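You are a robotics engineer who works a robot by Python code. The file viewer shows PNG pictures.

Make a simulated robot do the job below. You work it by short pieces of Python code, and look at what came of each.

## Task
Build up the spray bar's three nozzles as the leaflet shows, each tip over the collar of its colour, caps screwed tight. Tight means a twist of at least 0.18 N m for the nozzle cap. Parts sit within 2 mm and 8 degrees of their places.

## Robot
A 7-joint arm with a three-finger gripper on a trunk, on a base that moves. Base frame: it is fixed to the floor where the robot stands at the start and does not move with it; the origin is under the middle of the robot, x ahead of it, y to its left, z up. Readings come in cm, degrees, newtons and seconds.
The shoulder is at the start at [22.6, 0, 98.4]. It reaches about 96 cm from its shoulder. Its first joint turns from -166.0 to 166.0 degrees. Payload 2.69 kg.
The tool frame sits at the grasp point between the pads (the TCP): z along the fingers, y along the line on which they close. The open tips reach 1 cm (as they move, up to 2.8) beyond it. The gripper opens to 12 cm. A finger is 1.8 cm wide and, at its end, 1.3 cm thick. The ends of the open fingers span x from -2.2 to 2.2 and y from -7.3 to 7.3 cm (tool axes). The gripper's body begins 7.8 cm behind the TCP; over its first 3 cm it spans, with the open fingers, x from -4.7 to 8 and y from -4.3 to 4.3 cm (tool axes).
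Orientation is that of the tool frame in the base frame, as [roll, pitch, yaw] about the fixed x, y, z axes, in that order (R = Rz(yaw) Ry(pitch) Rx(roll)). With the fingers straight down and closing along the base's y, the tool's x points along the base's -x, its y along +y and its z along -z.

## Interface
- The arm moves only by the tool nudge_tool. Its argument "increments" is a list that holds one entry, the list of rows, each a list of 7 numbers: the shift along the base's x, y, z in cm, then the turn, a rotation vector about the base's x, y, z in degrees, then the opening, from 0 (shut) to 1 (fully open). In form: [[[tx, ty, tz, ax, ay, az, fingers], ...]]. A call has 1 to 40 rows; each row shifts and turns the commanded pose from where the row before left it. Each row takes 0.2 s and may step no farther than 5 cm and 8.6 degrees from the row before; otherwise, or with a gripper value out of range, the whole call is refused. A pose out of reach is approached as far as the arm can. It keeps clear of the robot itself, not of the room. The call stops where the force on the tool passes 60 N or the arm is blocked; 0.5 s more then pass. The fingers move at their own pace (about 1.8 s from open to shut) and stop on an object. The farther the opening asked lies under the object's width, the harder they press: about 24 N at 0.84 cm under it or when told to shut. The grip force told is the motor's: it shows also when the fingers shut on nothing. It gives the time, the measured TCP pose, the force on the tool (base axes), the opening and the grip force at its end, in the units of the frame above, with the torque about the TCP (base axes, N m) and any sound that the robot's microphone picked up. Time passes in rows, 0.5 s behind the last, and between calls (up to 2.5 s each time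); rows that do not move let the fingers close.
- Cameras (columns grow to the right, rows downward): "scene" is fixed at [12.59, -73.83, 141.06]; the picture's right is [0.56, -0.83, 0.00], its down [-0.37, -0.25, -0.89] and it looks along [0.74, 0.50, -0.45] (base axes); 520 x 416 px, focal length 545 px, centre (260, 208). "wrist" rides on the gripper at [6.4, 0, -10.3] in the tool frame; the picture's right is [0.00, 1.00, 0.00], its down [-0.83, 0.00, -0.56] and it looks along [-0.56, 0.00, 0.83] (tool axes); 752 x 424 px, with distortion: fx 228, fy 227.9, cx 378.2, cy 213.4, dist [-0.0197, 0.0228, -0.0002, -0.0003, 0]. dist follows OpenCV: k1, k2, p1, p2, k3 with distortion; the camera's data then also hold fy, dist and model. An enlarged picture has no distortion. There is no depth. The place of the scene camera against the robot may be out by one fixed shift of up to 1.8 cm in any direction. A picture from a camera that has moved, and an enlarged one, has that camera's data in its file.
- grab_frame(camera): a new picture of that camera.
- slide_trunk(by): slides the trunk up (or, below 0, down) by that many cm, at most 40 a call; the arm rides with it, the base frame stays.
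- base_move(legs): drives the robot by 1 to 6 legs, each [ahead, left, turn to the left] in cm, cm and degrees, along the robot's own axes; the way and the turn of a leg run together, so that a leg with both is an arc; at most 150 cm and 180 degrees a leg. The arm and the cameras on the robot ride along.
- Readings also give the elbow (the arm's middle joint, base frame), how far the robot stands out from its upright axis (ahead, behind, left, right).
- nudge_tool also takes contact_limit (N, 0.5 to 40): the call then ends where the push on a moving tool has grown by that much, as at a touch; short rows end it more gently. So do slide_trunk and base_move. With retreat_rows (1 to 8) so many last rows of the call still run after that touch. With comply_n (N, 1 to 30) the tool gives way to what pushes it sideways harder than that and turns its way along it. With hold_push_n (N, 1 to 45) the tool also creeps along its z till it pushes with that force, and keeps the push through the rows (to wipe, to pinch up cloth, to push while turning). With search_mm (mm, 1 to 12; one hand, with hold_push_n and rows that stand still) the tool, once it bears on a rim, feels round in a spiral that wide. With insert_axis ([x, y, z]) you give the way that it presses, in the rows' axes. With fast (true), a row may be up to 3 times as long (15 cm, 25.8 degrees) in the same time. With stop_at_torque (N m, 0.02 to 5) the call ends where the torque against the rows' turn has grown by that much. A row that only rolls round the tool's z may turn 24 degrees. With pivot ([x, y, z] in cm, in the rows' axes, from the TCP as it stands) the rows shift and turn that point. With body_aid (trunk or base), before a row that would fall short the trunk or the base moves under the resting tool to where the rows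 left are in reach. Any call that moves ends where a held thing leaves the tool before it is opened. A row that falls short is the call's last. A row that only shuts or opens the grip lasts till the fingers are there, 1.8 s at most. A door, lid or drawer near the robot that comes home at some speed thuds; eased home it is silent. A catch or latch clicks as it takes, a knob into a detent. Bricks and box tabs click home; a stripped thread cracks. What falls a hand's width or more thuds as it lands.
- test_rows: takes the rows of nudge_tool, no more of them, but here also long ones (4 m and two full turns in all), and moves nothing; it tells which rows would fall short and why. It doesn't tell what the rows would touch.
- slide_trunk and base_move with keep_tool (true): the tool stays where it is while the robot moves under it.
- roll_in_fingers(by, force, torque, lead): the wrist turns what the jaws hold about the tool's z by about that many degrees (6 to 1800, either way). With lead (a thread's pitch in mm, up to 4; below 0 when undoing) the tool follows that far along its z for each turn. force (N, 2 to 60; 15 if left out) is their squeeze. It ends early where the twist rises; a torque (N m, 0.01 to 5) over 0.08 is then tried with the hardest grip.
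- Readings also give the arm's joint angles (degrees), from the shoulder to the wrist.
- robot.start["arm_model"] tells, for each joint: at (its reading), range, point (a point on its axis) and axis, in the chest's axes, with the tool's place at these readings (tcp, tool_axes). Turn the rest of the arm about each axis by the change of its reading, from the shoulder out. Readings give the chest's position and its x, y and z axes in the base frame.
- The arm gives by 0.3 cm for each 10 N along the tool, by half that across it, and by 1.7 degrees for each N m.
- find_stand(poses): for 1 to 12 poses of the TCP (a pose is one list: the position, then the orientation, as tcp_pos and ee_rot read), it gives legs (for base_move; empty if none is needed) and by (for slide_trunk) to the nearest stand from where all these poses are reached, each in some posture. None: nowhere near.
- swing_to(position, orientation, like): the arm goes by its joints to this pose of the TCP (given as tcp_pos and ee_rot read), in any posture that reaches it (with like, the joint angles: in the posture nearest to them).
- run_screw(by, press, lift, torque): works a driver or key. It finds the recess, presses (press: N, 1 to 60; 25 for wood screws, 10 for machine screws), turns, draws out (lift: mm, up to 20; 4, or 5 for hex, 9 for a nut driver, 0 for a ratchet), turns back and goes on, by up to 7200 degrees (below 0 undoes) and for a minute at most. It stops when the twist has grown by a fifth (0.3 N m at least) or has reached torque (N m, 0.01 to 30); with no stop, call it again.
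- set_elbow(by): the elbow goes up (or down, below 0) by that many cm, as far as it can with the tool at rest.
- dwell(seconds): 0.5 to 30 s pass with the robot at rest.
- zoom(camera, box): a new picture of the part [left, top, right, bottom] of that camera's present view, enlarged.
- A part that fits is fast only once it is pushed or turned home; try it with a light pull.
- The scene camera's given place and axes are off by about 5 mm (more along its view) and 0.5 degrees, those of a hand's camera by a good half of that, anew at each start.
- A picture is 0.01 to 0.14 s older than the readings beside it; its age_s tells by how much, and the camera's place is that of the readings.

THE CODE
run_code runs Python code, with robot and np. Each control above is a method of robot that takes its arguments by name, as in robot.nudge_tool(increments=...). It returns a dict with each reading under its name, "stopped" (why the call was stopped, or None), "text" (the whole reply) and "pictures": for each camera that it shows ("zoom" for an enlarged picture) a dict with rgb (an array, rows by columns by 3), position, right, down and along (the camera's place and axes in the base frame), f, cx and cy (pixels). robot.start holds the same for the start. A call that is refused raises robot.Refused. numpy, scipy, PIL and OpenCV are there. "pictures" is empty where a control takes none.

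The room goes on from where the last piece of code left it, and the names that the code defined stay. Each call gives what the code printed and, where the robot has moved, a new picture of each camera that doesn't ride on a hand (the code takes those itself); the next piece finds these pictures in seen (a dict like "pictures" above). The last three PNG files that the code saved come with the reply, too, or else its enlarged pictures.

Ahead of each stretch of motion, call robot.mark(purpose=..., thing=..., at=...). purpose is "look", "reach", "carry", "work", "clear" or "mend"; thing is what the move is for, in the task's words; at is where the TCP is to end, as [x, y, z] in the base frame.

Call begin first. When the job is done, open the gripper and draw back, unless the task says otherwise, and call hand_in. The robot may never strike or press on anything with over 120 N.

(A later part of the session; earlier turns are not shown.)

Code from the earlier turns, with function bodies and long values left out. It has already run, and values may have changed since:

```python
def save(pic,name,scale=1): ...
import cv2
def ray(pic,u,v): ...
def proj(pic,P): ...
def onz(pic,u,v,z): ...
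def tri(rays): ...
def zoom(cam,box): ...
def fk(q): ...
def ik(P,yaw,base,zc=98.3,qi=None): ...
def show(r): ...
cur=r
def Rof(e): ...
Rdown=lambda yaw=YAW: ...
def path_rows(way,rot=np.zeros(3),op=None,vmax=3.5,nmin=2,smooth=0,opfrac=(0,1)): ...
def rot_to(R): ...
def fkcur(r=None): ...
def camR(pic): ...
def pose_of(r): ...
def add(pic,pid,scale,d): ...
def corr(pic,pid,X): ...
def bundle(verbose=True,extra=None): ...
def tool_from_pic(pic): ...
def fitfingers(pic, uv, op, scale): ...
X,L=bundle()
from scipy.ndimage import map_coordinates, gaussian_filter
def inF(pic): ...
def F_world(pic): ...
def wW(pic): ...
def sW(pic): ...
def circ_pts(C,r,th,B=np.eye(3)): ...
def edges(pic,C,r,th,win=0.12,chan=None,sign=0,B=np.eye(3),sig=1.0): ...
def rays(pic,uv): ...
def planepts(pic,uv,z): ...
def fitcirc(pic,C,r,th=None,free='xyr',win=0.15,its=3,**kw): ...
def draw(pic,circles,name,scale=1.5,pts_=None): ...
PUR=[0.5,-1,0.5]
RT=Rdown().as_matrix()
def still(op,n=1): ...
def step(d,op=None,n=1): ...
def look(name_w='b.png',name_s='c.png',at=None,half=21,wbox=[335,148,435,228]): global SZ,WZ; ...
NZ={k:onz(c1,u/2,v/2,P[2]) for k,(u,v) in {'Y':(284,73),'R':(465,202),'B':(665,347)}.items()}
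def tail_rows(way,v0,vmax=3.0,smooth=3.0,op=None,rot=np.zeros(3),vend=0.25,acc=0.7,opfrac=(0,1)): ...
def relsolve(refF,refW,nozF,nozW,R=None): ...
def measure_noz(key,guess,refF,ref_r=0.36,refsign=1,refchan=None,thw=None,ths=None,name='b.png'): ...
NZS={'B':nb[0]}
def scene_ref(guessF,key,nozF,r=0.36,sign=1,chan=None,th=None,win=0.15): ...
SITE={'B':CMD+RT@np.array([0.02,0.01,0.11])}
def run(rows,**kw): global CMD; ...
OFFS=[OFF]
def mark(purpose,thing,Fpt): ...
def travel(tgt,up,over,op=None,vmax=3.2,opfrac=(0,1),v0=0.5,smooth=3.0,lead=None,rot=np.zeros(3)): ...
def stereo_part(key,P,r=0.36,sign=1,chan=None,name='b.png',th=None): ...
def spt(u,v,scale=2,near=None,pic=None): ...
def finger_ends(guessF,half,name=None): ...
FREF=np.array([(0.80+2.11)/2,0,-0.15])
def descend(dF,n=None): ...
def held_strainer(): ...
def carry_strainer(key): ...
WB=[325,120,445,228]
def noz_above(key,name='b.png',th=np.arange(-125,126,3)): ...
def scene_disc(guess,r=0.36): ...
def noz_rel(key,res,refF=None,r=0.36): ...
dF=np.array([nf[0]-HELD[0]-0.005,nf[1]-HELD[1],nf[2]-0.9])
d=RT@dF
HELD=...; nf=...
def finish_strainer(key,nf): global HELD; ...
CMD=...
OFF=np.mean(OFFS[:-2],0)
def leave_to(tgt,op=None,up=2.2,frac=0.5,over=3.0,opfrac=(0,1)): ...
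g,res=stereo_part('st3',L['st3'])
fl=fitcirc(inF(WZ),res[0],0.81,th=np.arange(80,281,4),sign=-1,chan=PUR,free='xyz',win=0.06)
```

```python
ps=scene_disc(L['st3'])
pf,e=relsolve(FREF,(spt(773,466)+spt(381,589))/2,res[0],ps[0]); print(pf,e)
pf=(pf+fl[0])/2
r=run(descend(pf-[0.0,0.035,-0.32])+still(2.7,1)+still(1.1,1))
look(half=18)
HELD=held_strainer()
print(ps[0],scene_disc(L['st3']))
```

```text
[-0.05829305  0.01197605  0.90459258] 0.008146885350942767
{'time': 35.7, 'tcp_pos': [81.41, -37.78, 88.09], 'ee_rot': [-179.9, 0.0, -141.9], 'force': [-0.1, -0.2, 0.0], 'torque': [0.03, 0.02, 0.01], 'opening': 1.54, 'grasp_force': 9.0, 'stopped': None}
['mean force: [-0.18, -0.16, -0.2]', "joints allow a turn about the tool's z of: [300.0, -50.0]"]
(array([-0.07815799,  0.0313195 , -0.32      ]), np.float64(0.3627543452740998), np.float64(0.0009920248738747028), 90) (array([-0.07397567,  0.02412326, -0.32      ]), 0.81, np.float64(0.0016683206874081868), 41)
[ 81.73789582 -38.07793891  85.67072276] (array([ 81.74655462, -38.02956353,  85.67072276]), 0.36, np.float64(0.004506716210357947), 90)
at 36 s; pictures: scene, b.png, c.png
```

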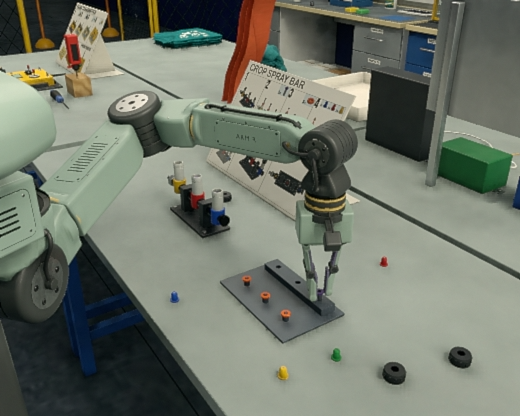

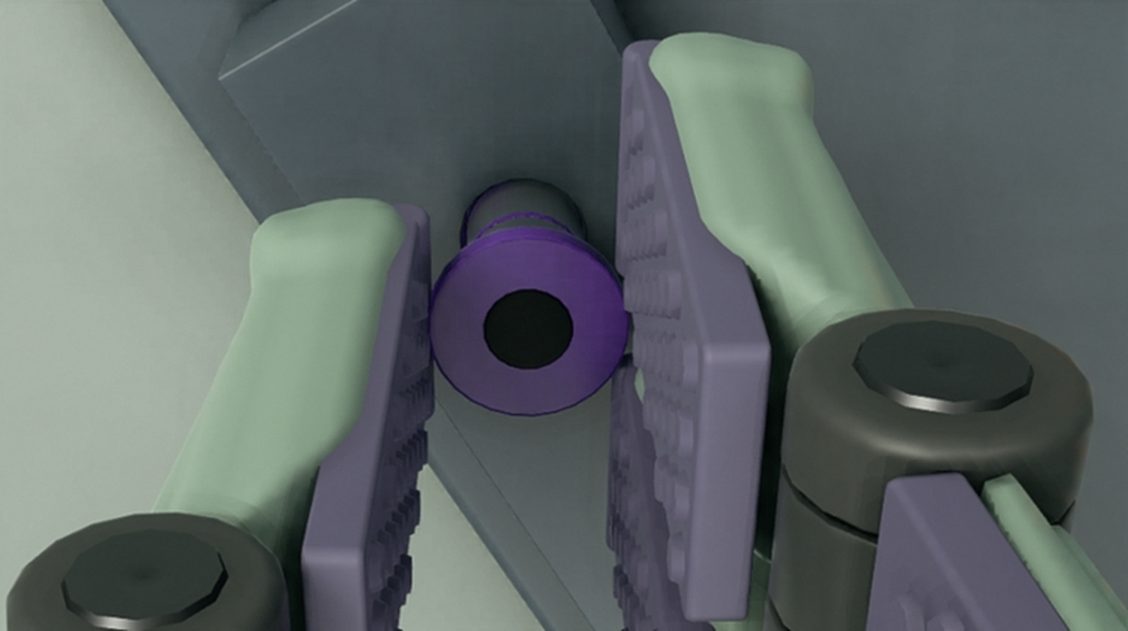

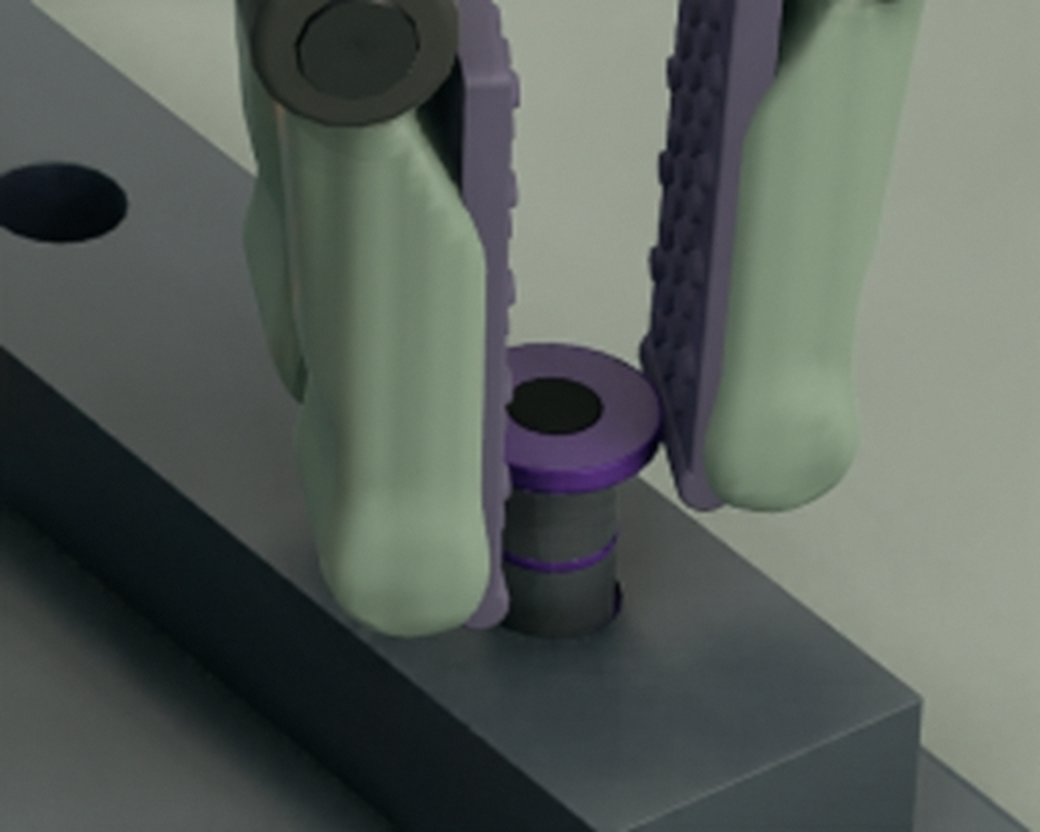

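```python
r=carry_strainer('Y')
look(at=NZ['Y']+[0,0,2.0],half=22,wbox=WB)
res=noz_above('Y'); HELD=held_strainer()
nb=fitcirc(sW(SZ),NZ['Y'],0.91,sign=1,win=0.08); NZS['Y']=nb[0]; print(nb)
nf=noz_rel('Y',res)
```

```text
B least height 5.15
R least height 5.33
Y least height 4.0
{'time': 40.8, 'tcp_pos': [98.12, 8.53, 99.52], 'ee_rot': [-179.9, 0.0, -141.9], 'force': [0.3, -0.1, -0.3], 'torque': [-0.01, -0.01, -0.01], 'opening': 1.54, 'grasp_force': 9.2, 'stopped': None}
["joints allow a turn about the tool's z of: [230.0, -120.0]"]
guess [-0.078  0.031  4.   ] fit (array([-0.03681022, -0.05699885,  4.2399229 ]), 0.925, np.float64(0.006045803030553021), 79)
(array([-0.08139013,  0.03094151, -0.32      ]), np.float64(0.36195877106560403), np.float64(0.0008183262545991554), 90) (array([-0.06970231,  0.02354611, -0.32      ]), 0.81, np.float64(0.002076976325800506), 41)
(array([98.69141389,  8.78261347, 92.55157559]), np.float64(0.9107617179999156), np.float64(0.0049435206795481745), 84)
scene px [496.5 223.6] 0.004618376919559186
nozzle in F [ 0.008 -0.062  4.122] 0.018
at 41 s; pictures: scene, c.png, b.png
```

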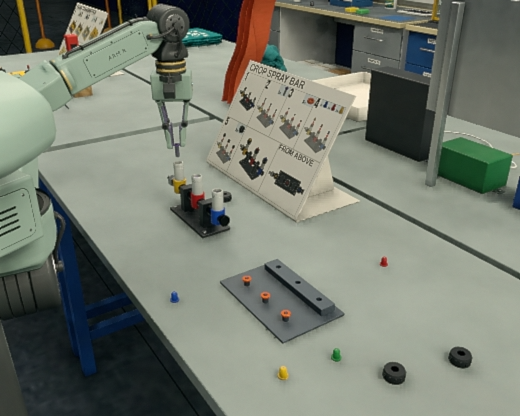

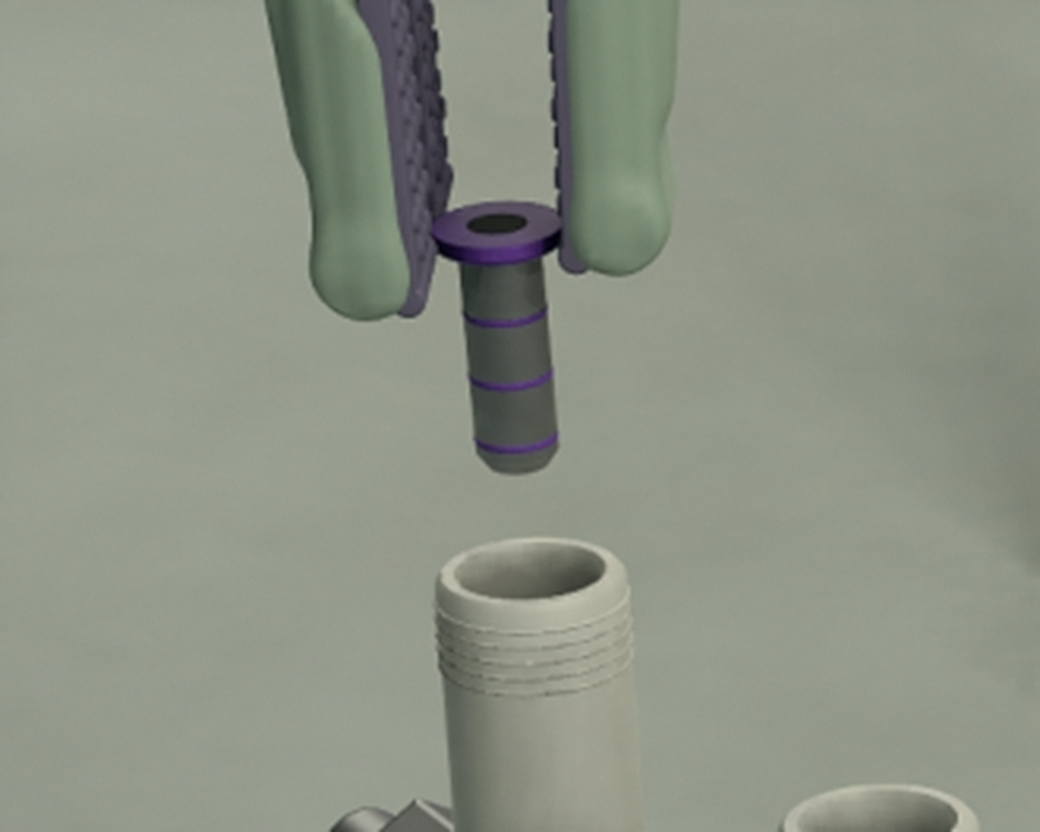

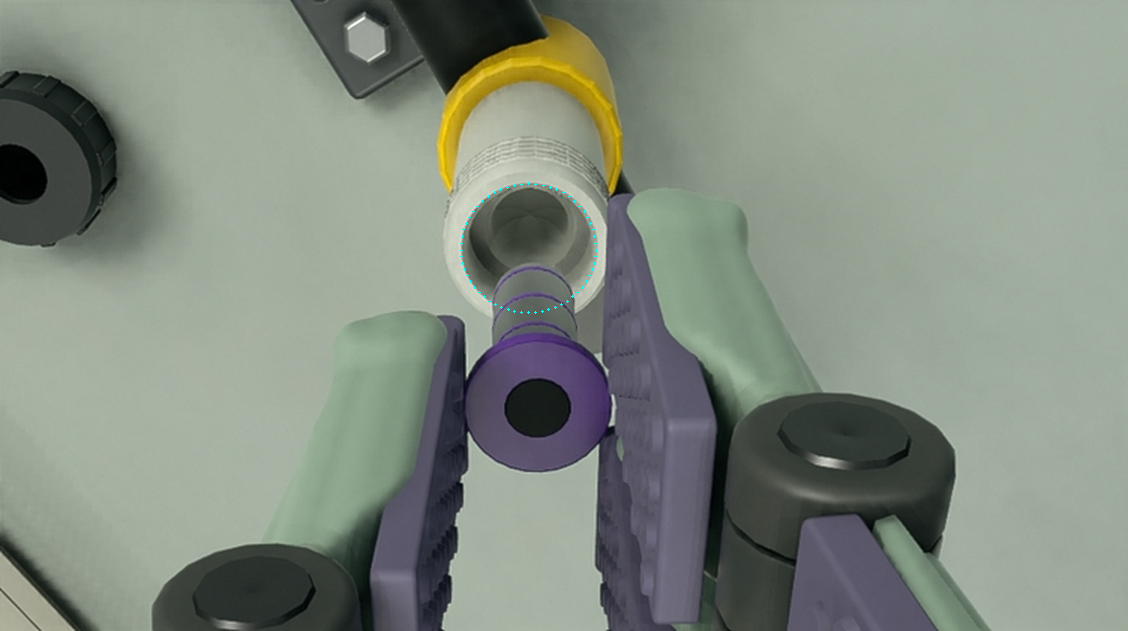

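```python
SITE['Y']=CMD+RT@nf
dF=np.array([nf[0]-HELD[0],nf[1]-HELD[1]+0.01,nf[2]-0.9]); d=RT@dF; print(dF)
r=run(tail_rows([[d[0],d[1],-0.5],d],v0=0.3,vmax=0.5,smooth=0.4,acc=0.2,vend=0.2),contact_limit=4)
look(at=NZ['Y']+[0,0,0.6],half=18)
res=fitcirc(inF(WZ),[HELD[0],HELD[1],0.9],0.925,th=np.arange(-50,51,2),sign=1,win=0.12,free='xy'); print(res)
draw(inF(WZ),[(res[0],res[1])],'b.png'); HELD=held_strainer()
nf=noz_rel('Y',res); print(nf-HELD)
```

```text
[ 0.08914524 -0.08302781  3.22234268]
{'time': 42.9, 'tcp_pos': [98.1, 8.45, 96.41], 'ee_rot': [-179.9, 0.0, -141.9], 'force': [-0.2, -0.3, 0.6], 'torque': [-0.01, -0.01, 0.01], 'opening': 1.54, 'grasp_force': 8.9, 'stopped': None}
["joints allow a turn about the tool's z of: [230.0, -120.0]"]
(array([-0.12545208, -0.01911325,  0.9       ]), 0.925, np.float64(0.003086842231733722), 45)
(array([-0.07976784,  0.0321752 , -0.32      ]), np.float64(0.36288514764895324), np.float64(0.001208135871504895), 90) (array([-0.07218509,  0.02609659, -0.32      ]), 0.81, np.float64(0.0014346663822135675), 41)
scene px [509.7 371. ] 0.004801531475090215
nozzle in F [-0.061 -0.02   0.767] 0.002
[ 0.01838742 -0.05249095  1.08695384]
at 43 s; pictures: scene, c.png, b.png
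```

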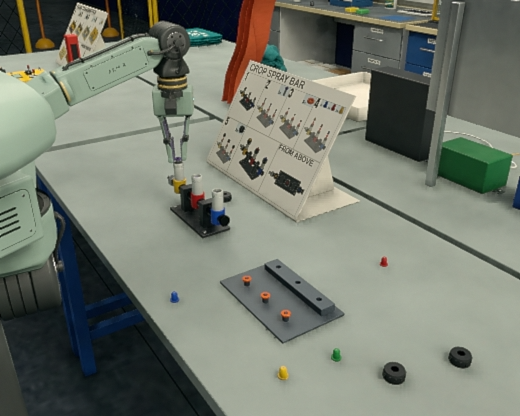

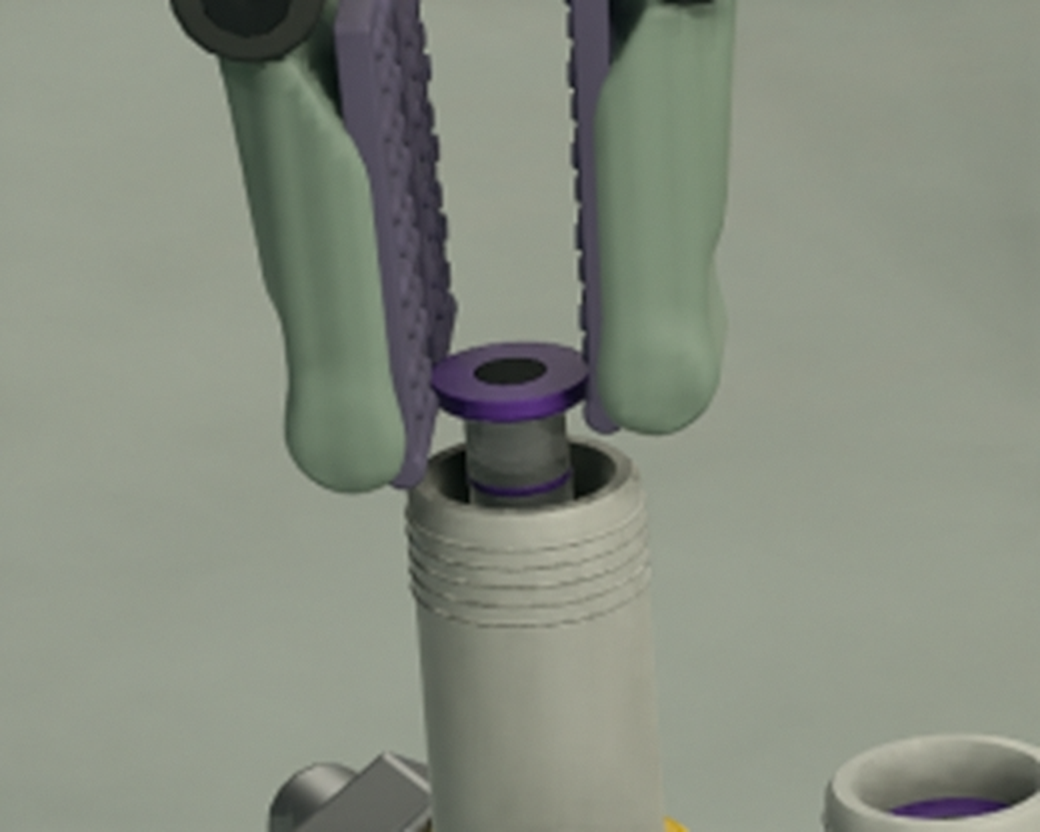

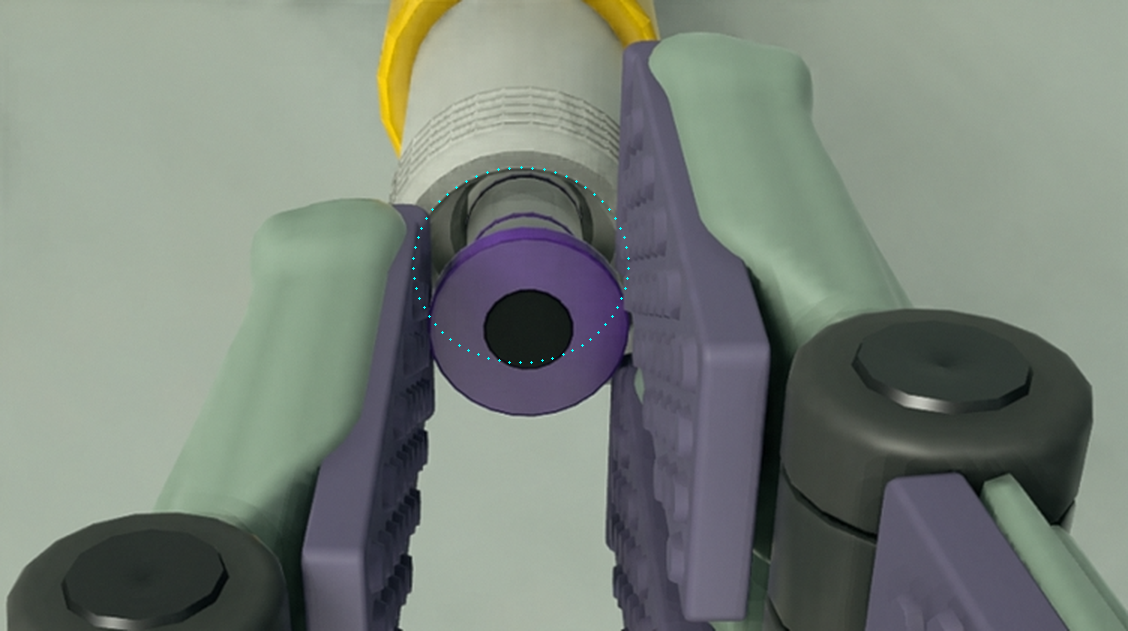

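```python
finish_strainer('Y',nf-[0,-0.01,0.08]); print(SITE,CMD)
```

```text
[ 0.01838742 -0.04249095  0.64695384]
{'time': 43.9, 'tcp_pos': [98.12, 8.4, 95.6], 'ee_rot': [-179.8, 0.0, -141.9], 'force': [0.6, 0.4, -0.2], 'torque': [-0.01, -0.01, -0.02], 'opening': 1.54, 'grasp_force': 8.7, 'stopped': None}
["joints allow a turn about the tool's z of: [230.0, -120.0]"]
(array([-0.07955517,  0.03219401, -0.32      ]), np.float64(0.36285319837585644), np.float64(0.0011541428017063926), 90) (array([-0.07691875,  0.02741458, -0.32      ]), 0.81, np.float64(0.001644580973729326), 41)
scene px [516.1 428.9] 0.0070515451724433575
nozzle in F [-0.077  0.005  0.156] 0.002
err [ 0.003 -0.028  0.476]
{'time': 44.7, 'tcp_pos': [98.12, 8.41, 95.59], 'ee_rot': [-179.8, 0.0, -141.9], 'force': [0.2, 0.4, 1.1], 'torque': [0.0, 0.01, 0.01], 'opening': 2.78, 'grasp_force': 0.2, 'stopped': None}
['mean force: [-0.14, 0.17, -0.06]', "joints allow a turn about the tool's z of: [230.0, -120.0]"]
mouth (array([-0.10011318, -0.00388838,  0.15567098]), 0.925, np.float64(0.005882679578737449), 88) disc (array([-0.10160368, -0.01813903,  0.67567098]), np.float64(0.36309587220218975), np.float64(0.0007677968255423717), 90)
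{'B': array([91.61664981, -8.49824926, 92.7336    ]), 'R': array([95.10412801, -0.17916109, 92.73383508]), 'Y': array([98.51035182,  8.05699599, 92.70886758])} [98.45260802  8.00615919 92.86453856]
at 45 s; pictures: scene, b.png, c.png
```

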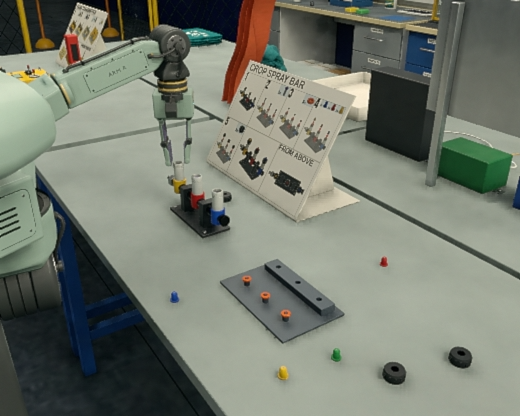

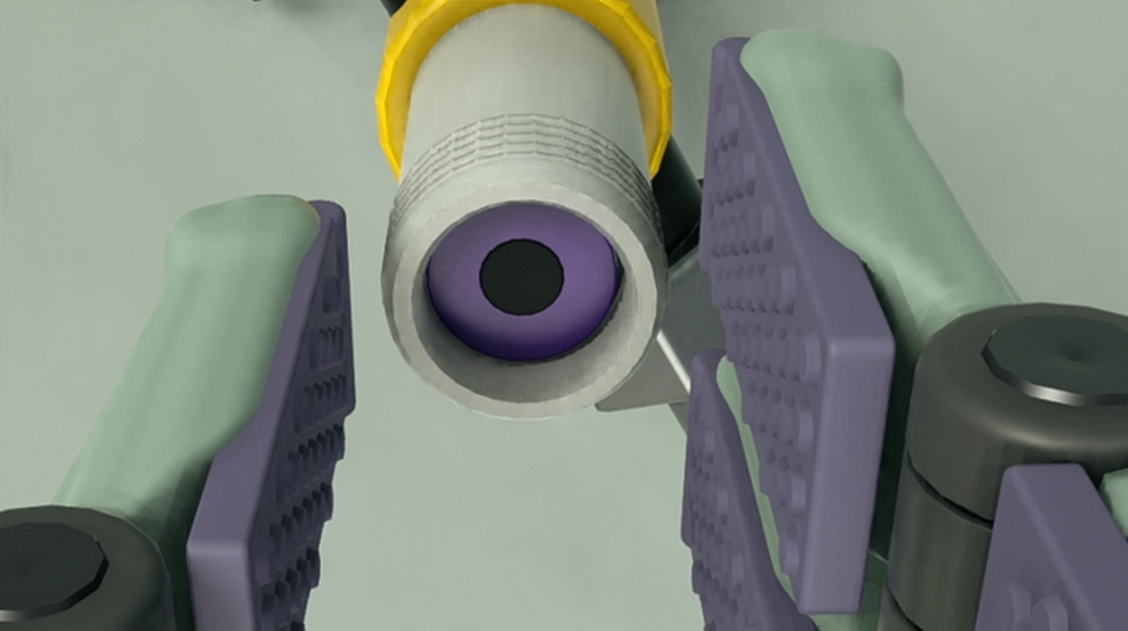

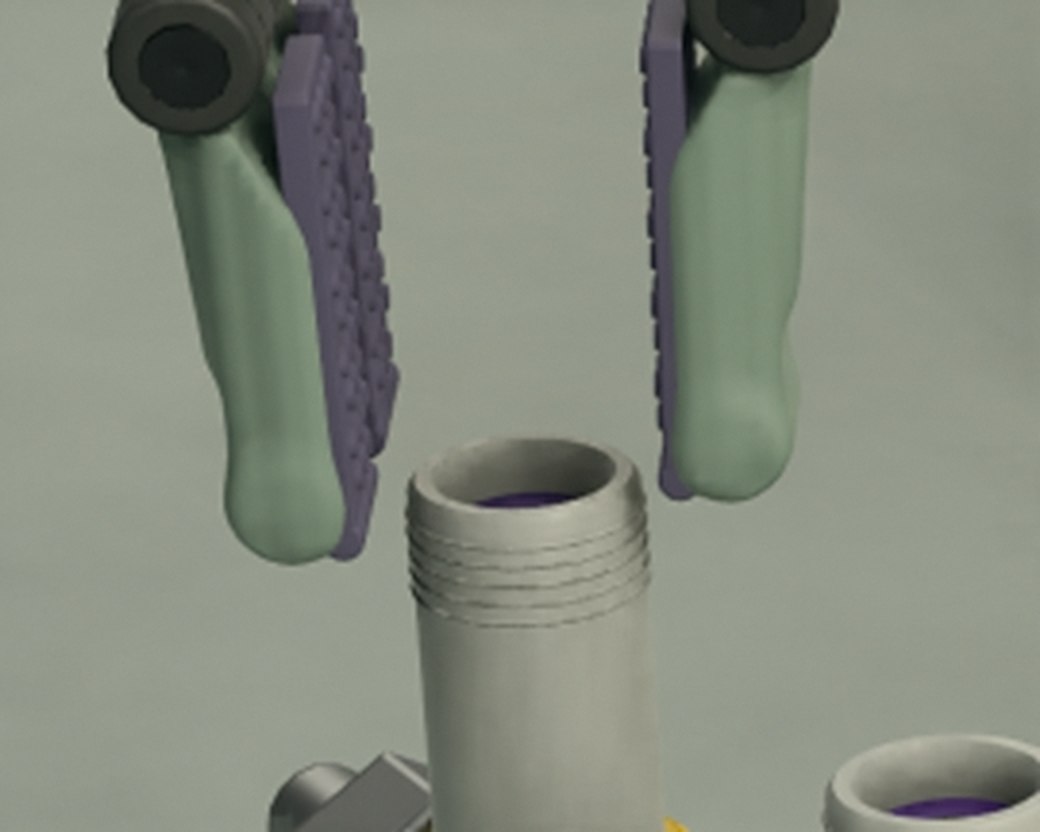

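```python
SEAL={k:L[k]-[0,0,0.22] for k in ('pegA','pegB','pegC')}
ORG=[1,0,-1]
mark('reach','seal',SEAL['pegC']-[0,0,0.3])
r=run(leave_to(SEAL['pegC']+[0.02,0,0.8],frac=0.55))
look(half=18)
def seal_w(g,name='b.png',free='xy'):
    q=inF(WZ)
    a=fitcirc(q,g,0.37,sign=1,chan=ORG,win=0.25,free='xy'); a=fitcirc(q,a[0],0.37,sign=1,chan=ORG,win=0.06,free='xyr')
    b=fitcirc(q,a[0]+[0,0,0.05],0.8,th=np.arange(75,286,4),sign=-1,chan=ORG,win=0.08,free='xyr')
    draw(q,[(a[0],a[1]),(b[0],b[1])],name); print('hole',a,'\nouter',b); return a,b
a,b=seal_w(RT.T@(SEAL['pegC']-CMD))
```

```text
B least height 1.98
R least height 2.33
Y least height 0.64
{'time': 48.6, 'tcp_pos': [79.41, -23.99, 87.54], 'ee_rot': [-179.9, 0.0, -141.9], 'force': [0.0, 0.4, -0.3], 'torque': [-0.04, 0.05, -0.02], 'opening': 2.78, 'grasp_force': 0.0, 'stopped': None}
["joints allow a turn about the tool's z of: [300.0, -50.0]"]
hole (array([-0.10132844, -0.08049914,  0.8       ]), np.float64(0.36317310506601475), np.float64(0.004450721142185782), 90) 
outer (array([-0.12336608, -0.08175229,  0.85      ]), np.float64(0.8125606188842769), np.float64(0.001351433633272281), 53)
at 49 s; pictures: scene, c.png, b.png
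```

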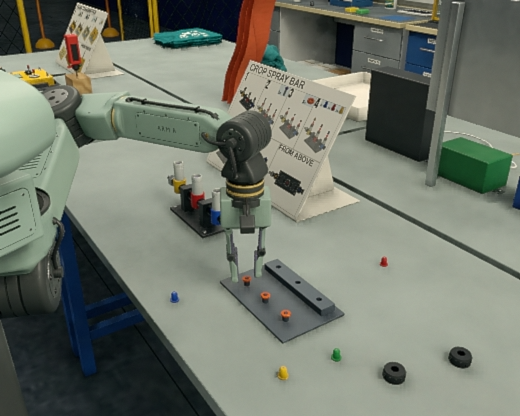

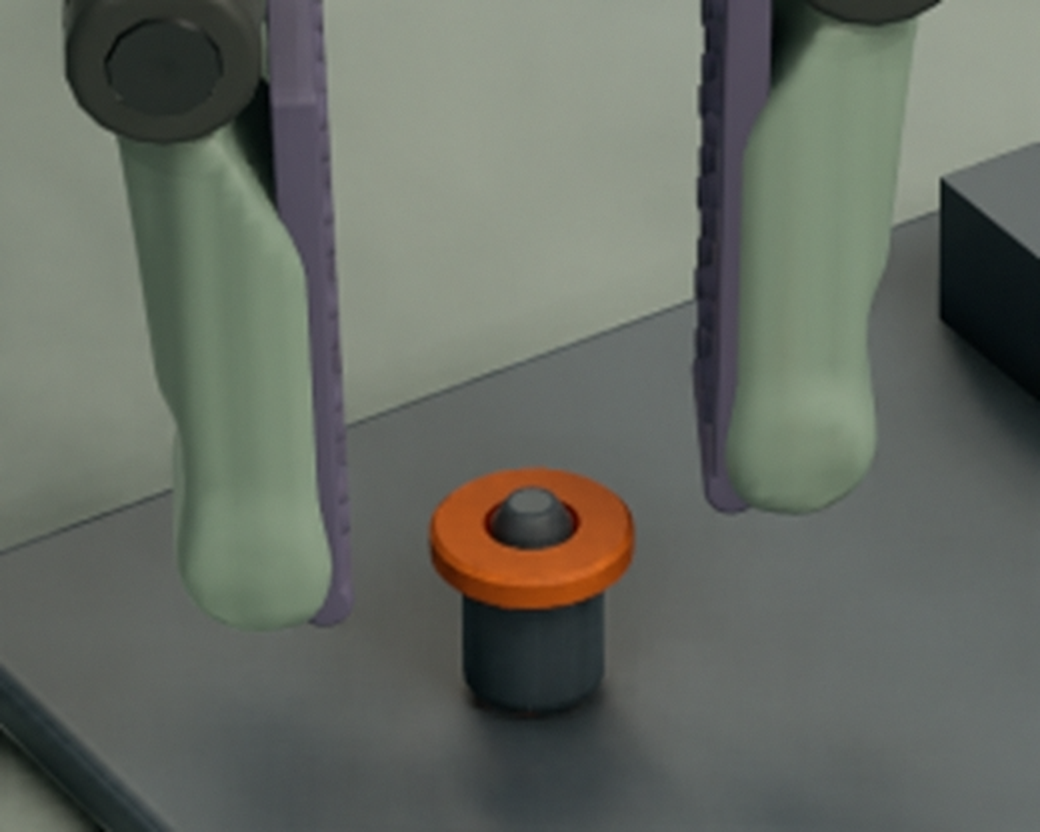

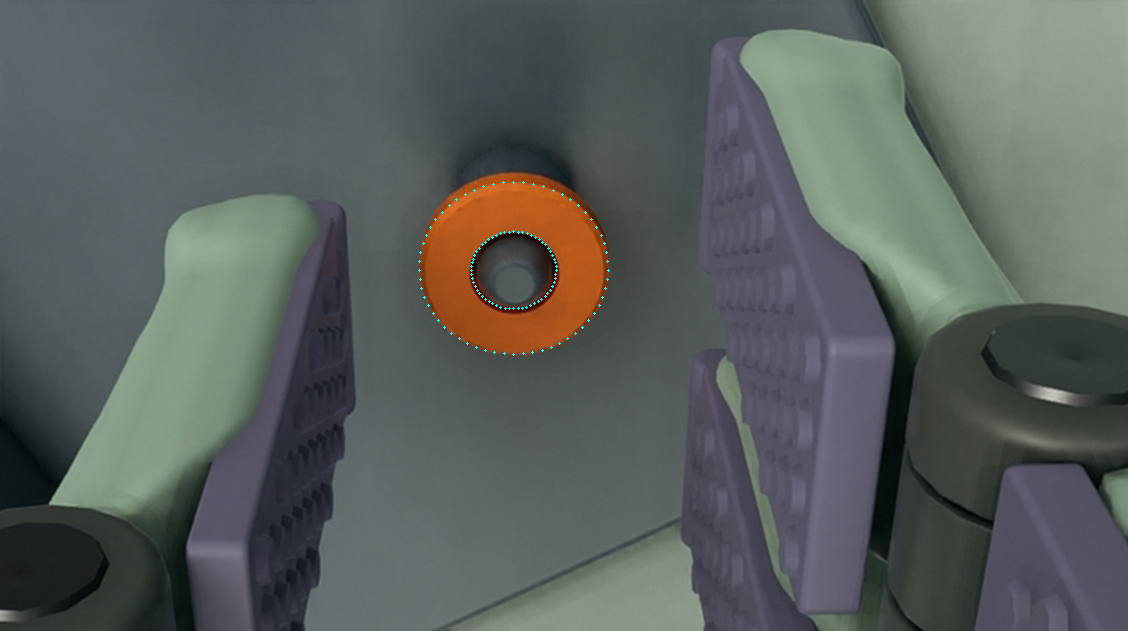

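```python
def wpt(u,v,z,scale=1.5,pic=None):
    o,d=ray(inF(WZ if pic is None else pic),(u+.5)/scale-.5,(v+.5)/scale-.5); return o+d*(z-o[2])/d[2]
fe=(spt(728,489)+spt(327,602))/2
pg,e=relsolve(FREF,fe,wpt(515,284,0.6),spt(532,500,near=L['pegC'])); print('peg',pg,e)
# seal's upper outer edge (below its chamfer), far half, in the scene
so=fitcirc(sW(SZ),onz(sW(SZ),532/2,528/2,SEAL['pegC'][2]-0.04),0.8,th=np.arange(-45,130,4),sign=-1,chan=ORG,win=0.12,free='xy'); print(so)
pf,e=relsolve(FREF,fe,b[0],so[0]); print('upper edge',pf,e)
sl=fitcirc(sW(SZ),so[0]-[0,0,0.2],0.8,th=np.arange(150,300,4),sign=-1,chan=ORG,win=0.15,free='xy'); print(sl)
print('lower edge',tri([ray(sW(SZ),*proj(sW(SZ),sl[0])),(so[0],np.array([0,0,1.]))])[0]-so[0])
draw(sW(SZ),[(so[0],0.8),(sl[0],0.8)],'c.png',2)
```

```text
peg [-0.05580833 -0.07365073  0.45711949] 0.008258362354638393
(array([ 79.86346301, -24.20580919,  83.93818548]), 0.8, np.float64(0.0077624372570213596), 44)
upper edge [-0.05112063 -0.08167995  0.70064838] 0.00041848190715398914
(array([ 79.83458782, -24.21307527,  83.73818548]), 0.8, np.float64(0.004665960290284654), 38)
lower edge [-0.00331039  0.00451871 -0.21887284]
at 49 s; pictures: c.png
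```

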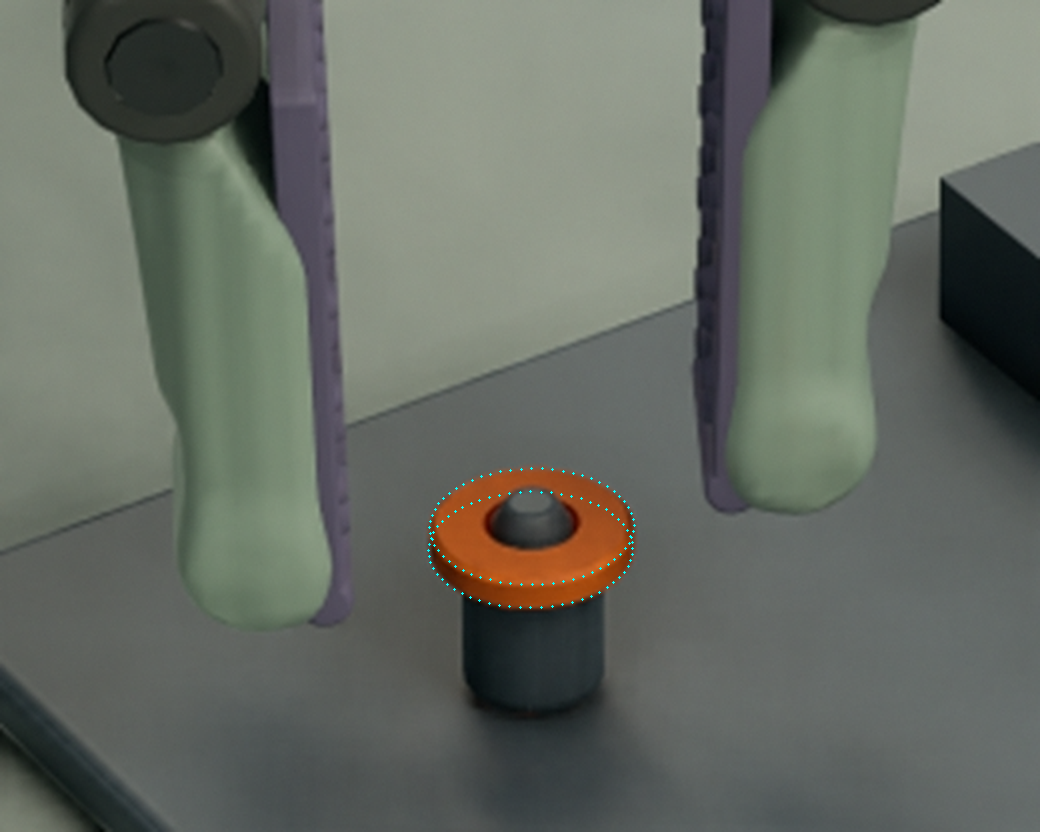

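```python
def grip_seal(pf):
    run(descend(pf-[0.0,0.035,-0.28])+still(2.7,1)+still(1.1,1))
    look(half=18)
    return held_seal()
def held_seal(name='b.png',g=[0,0.03,-0.28]):
    q=inF(WZ)
    b=fitcirc(q,g,0.805,th=np.arange(115,246,3),sign=-1,chan=ORG,win=0.15,free='xy')
    a=fitcirc(q,b[0]-[0,0,0.04],0.365,th=np.arange(-80,81,4),sign=1,chan=ORG,win=0.06,free='xy')
    l=fitcirc(q,b[0]+[0,0,0.22],0.805,th=np.arange(-55,56,3),sign=-1,chan=ORG,win=0.06,free='xy')
    draw(q,[(a[0],a[1]),(b[0],b[1])],name); print('hole',a[0].round(3),'upper',b[0].round(3),'lower',l[0].round(3),round(b[2],4)); return b[0]
HELD=grip_seal(pf)
```

```text
{'time': 50.7, 'tcp_pos': [79.53, -24.04, 86.63], 'ee_rot': [-179.8, -0.1, -141.9], 'force': [-0.1, -0.1, 0.6], 'torque': [0.0, -0.02, -0.01], 'opening': 1.5, 'grasp_force': 8.9, 'stopped': None}
['mean force: [-0.06, -0.29, 0.05]', "joints allow a turn about the tool's z of: [300.0, -50.0]"]
hole [-0.035  0.039 -0.32 ] upper [-0.043  0.033 -0.28 ] lower [-0.051  0.04  -0.06 ] 0.0047
at 51 s; pictures: scene, c.png, b.png
```

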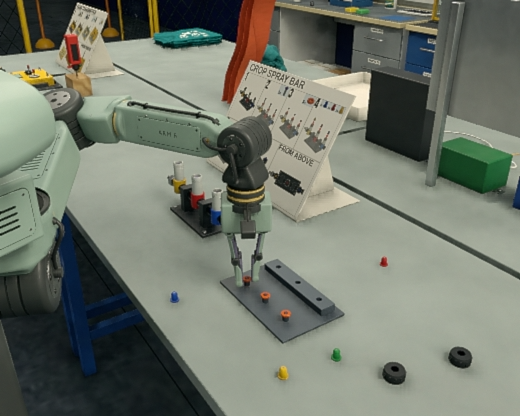

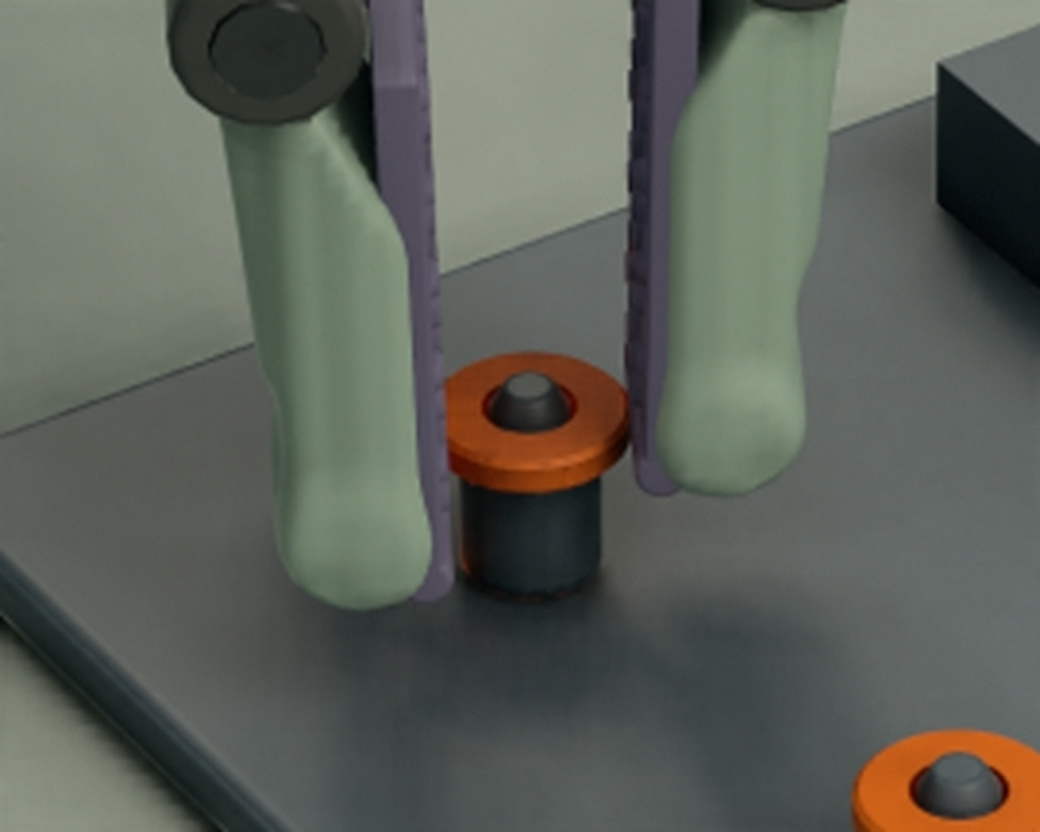

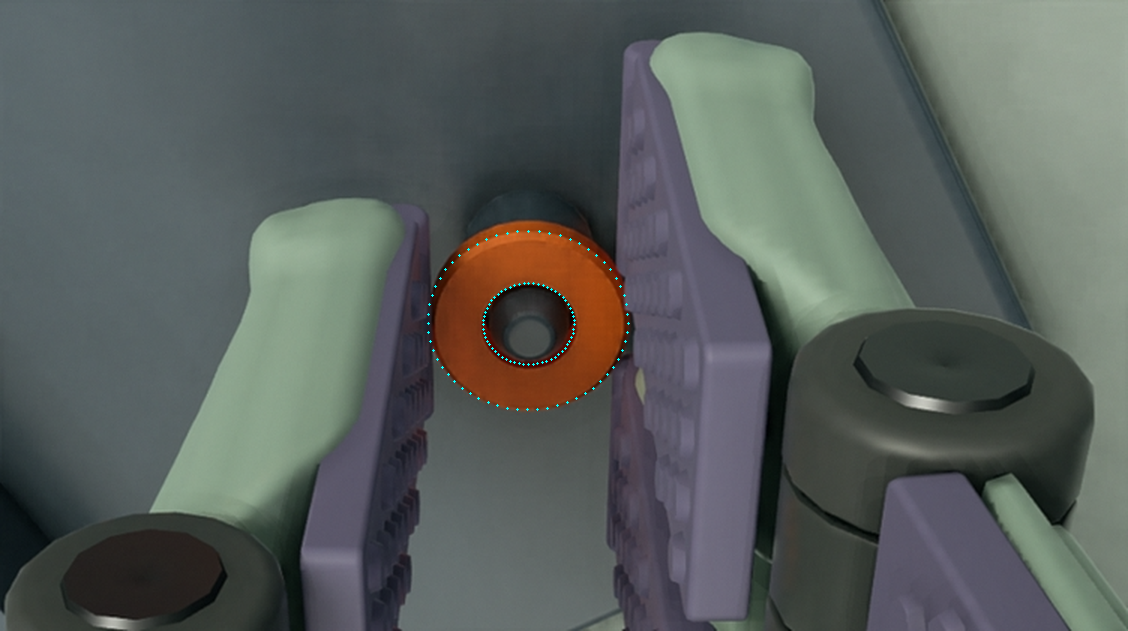

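```python
fe=(spt(656,474)+spt(431,579))/2
pf,e=relsolve(FREF,fe,HELD,spt(529,411)); print(pf,e)
def carry(key,thing,h,first=(0.25,0.5),clear=2.2,endh=0.1):
    tgt=SITE[key]+[0,0,h]-RT@np.array([HELD[0],HELD[1],0])
    mark('carry',thing,SITE[key]+[0,0,endh])
    rows=[]
    for s_ in first: rows+=step([0,0,s_])
    d=tgt-CMD-[0,0,sum(first)]
    lat=np.array([d[0],d[1],0]); Lh=np.linalg.norm(lat); u=lat/Lh
    dB=(SITE['B']-CMD)@u; s1=max(min(dB-7,Lh-7),0.3*Lh)
    rows+=tail_rows([[0,0,3.5],u*s1+[0,0,d[2]+clear],lat*0.99+[0,0,d[2]+clear],d],v0=0.9,vmax=3.4,smooth=[3,4,2.2])
    c=CMD+np.cumsum(np.array(rows)[:,:3],0)
    for k in SITE:
        m=np.linalg.norm(c[:,:2]-SITE[k][:2],axis=1)<5
        if m.any(): print(k,'least height',(c[m,2]-SITE[k][2]).min().round(2))
    return run(rows)
def seal_over(key,h):
    global HELD
    look(at=NZ[key]+[0,0,0.6],half=18)
    HELD=held_seal('x.jpg',g=HELD)
    res=fitcirc(inF(WZ),[HELD[0],HELD[1],h],0.925,th=np.arange(-50,51,2),sign=1,win=0.1,free='xy')
    res2=fitcirc(inF(WZ),res[0],1.07,th=np.arange(-45,46,2),sign=0,win=0.06,free='xy')
    draw(inF(WZ),[(res[0],res[1]),(HELD,0.805)],'b.png'); print('mouth',res)
    cs=sW(SZ); g=NZS[key]+RT@(HELD-res[0])
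    # the seal's orange patch gives the first guess in the scene view
    im=np.asarray(SZ['rgb'],float); m=(im[...,0]-im[...,2]>60)&(im[...,0]>1.5*im[...,1])
    n_,lab,st,cen=cv2.connectedComponentsWithStats(m.astype(np.uint8)); u0=proj(cs,g)
    i=1+np.argmin([np.linalg.norm(cen[j]-u0) if st[j,4]>300 else 1e9 for j in range(1,n_)])
    top=st[i,1]; up=proj(cs,circ_pts(g,0.8,np.radians(np.arange(0,360,5))))[:,1].min()
    g=onz(cs,u0[0],u0[1]+top-0.5-up,g[2])
    so=fitcirc(cs,g,0.8,th=np.arange(-15,100,3),sign=-1,chan=ORG,win=0.12,free='xy')
    sl=fitcirc(cs,so[0]-[0,0,0.22],0.8,th=np.arange(165,280,3),sign=-1,chan=ORG,win=0.12,free='xy')
    mid=(so[0]+sl[0])/2
    draw(cs,[(so[0],0.8),(sl[0],0.8),(NZS[key],0.91)],'c.png',2)
    nf,e=relsolve(HELD+[0,0,0.11],mid,res[0],NZS[key]); print('nozzle in F',nf.round(3),round(e,3),'err',(nf-HELD).round(3)); return nf
r=carry('B','seal',1.0)
nf=seal_over('B',1.0)
```

```text
[-0.10628769  0.03845682 -0.1595392 ] 0.013974506209265769
B least height 1.0
{'time': 54.1, 'tcp_pos': [91.22, -8.21, 96.45], 'ee_rot': [-179.9, -0.1, -141.9], 'force': [0.6, 1.2, 0.2], 'torque': [0.02, 0.04, -0.03], 'opening': 1.5, 'grasp_force': 9.2, 'stopped': None}
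["joints allow a turn about the tool's z of: [260.0, -90.0]"]
hole [-0.035  0.038 -0.32 ] upper [-0.044  0.034 -0.28 ] lower [-0.052  0.035 -0.06 ] 0.0056
mouth (array([-0.09894001, -0.15384695,  1.        ]), 0.925, np.float64(0.0044646119994278255), 51)
nozzle in F [-0.065 -0.149  0.929] 0.015 err [-0.021 -0.184  1.209]
at 54 s; pictures: scene, b.png, c.png
```

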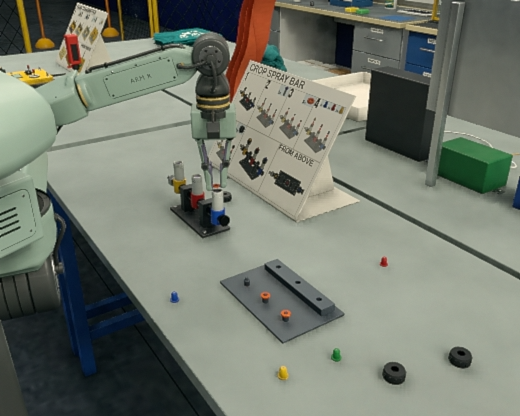

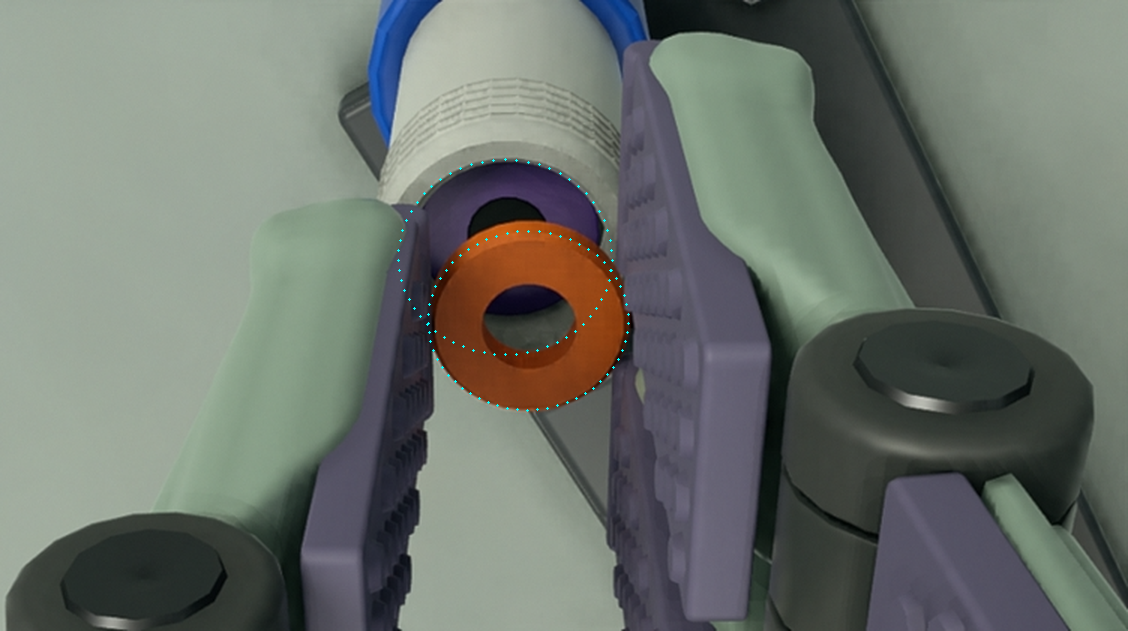

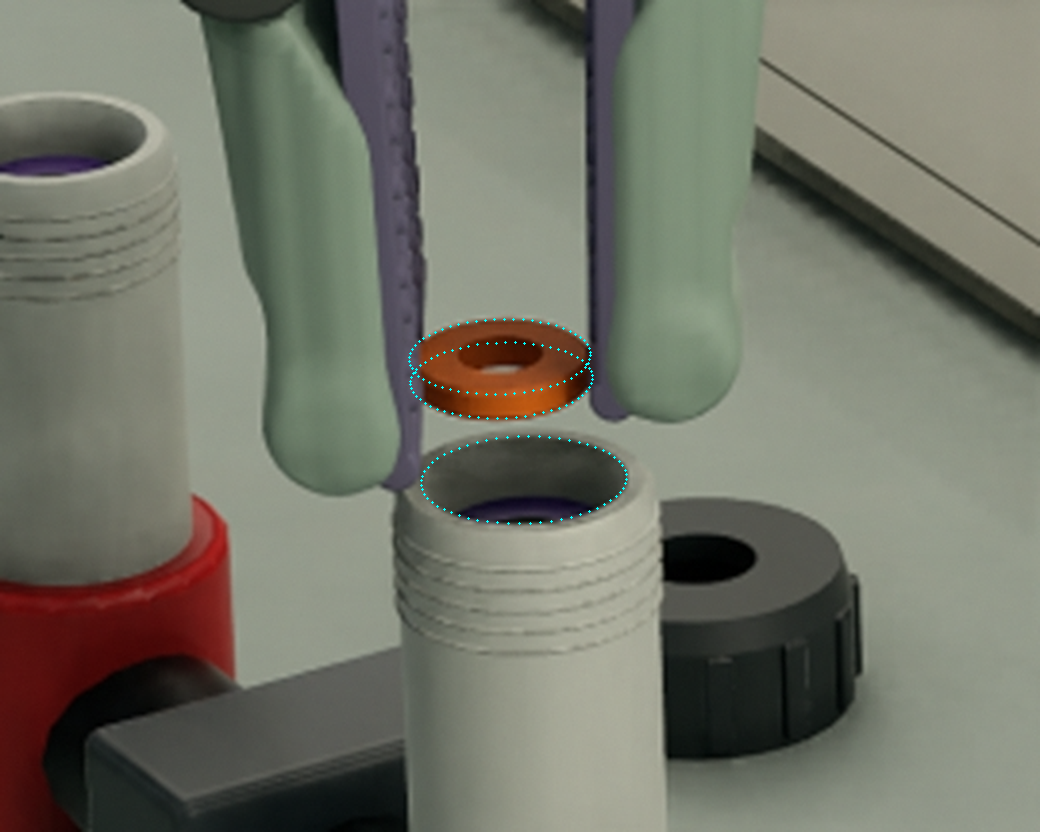

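```python
def lower_to(nf,h,**kw):
    global CMD
    dF=np.array([nf[0]-HELD[0],nf[1]-HELD[1],nf[2]-h]); c0=CMD.copy(); rows=descend(dF)
    r=run(rows,contact_limit=3,**kw)
    if r['stopped'] and ('row 4' in r['stopped'] or 'row 3' in r['stopped']): CMD=c0+np.array(rows)[:,:3].sum(0)+[0,0,0.03]
    return r
lower_to(nf,0.05)
nf=seal_over('B',0.05)
```

```text
{'time': 55.2, 'tcp_pos': [91.37, -8.29, 95.71], 'ee_rot': [-179.9, 0.0, -141.9], 'force': [-0.5, -0.5, -0.1], 'torque': [0.03, -0.04, -0.01], 'opening': 1.5, 'grasp_force': 9.3, 'stopped': None}
["joints allow a turn about the tool's z of: [260.0, -90.0]"]
hole [-0.038  0.037 -0.32 ] upper [-0.046  0.034 -0.28 ] lower [-0.052  0.038 -0.06 ] 0.0045
mouth (array([-0.12136992,  0.10785347,  0.05      ]), 0.925, np.float64(0.01205666779211112), 51)
nozzle in F [-0.154  0.108  0.114] 0.003 err [-0.109  0.074  0.394]
at 55 s; pictures: scene, b.png, c.png
```

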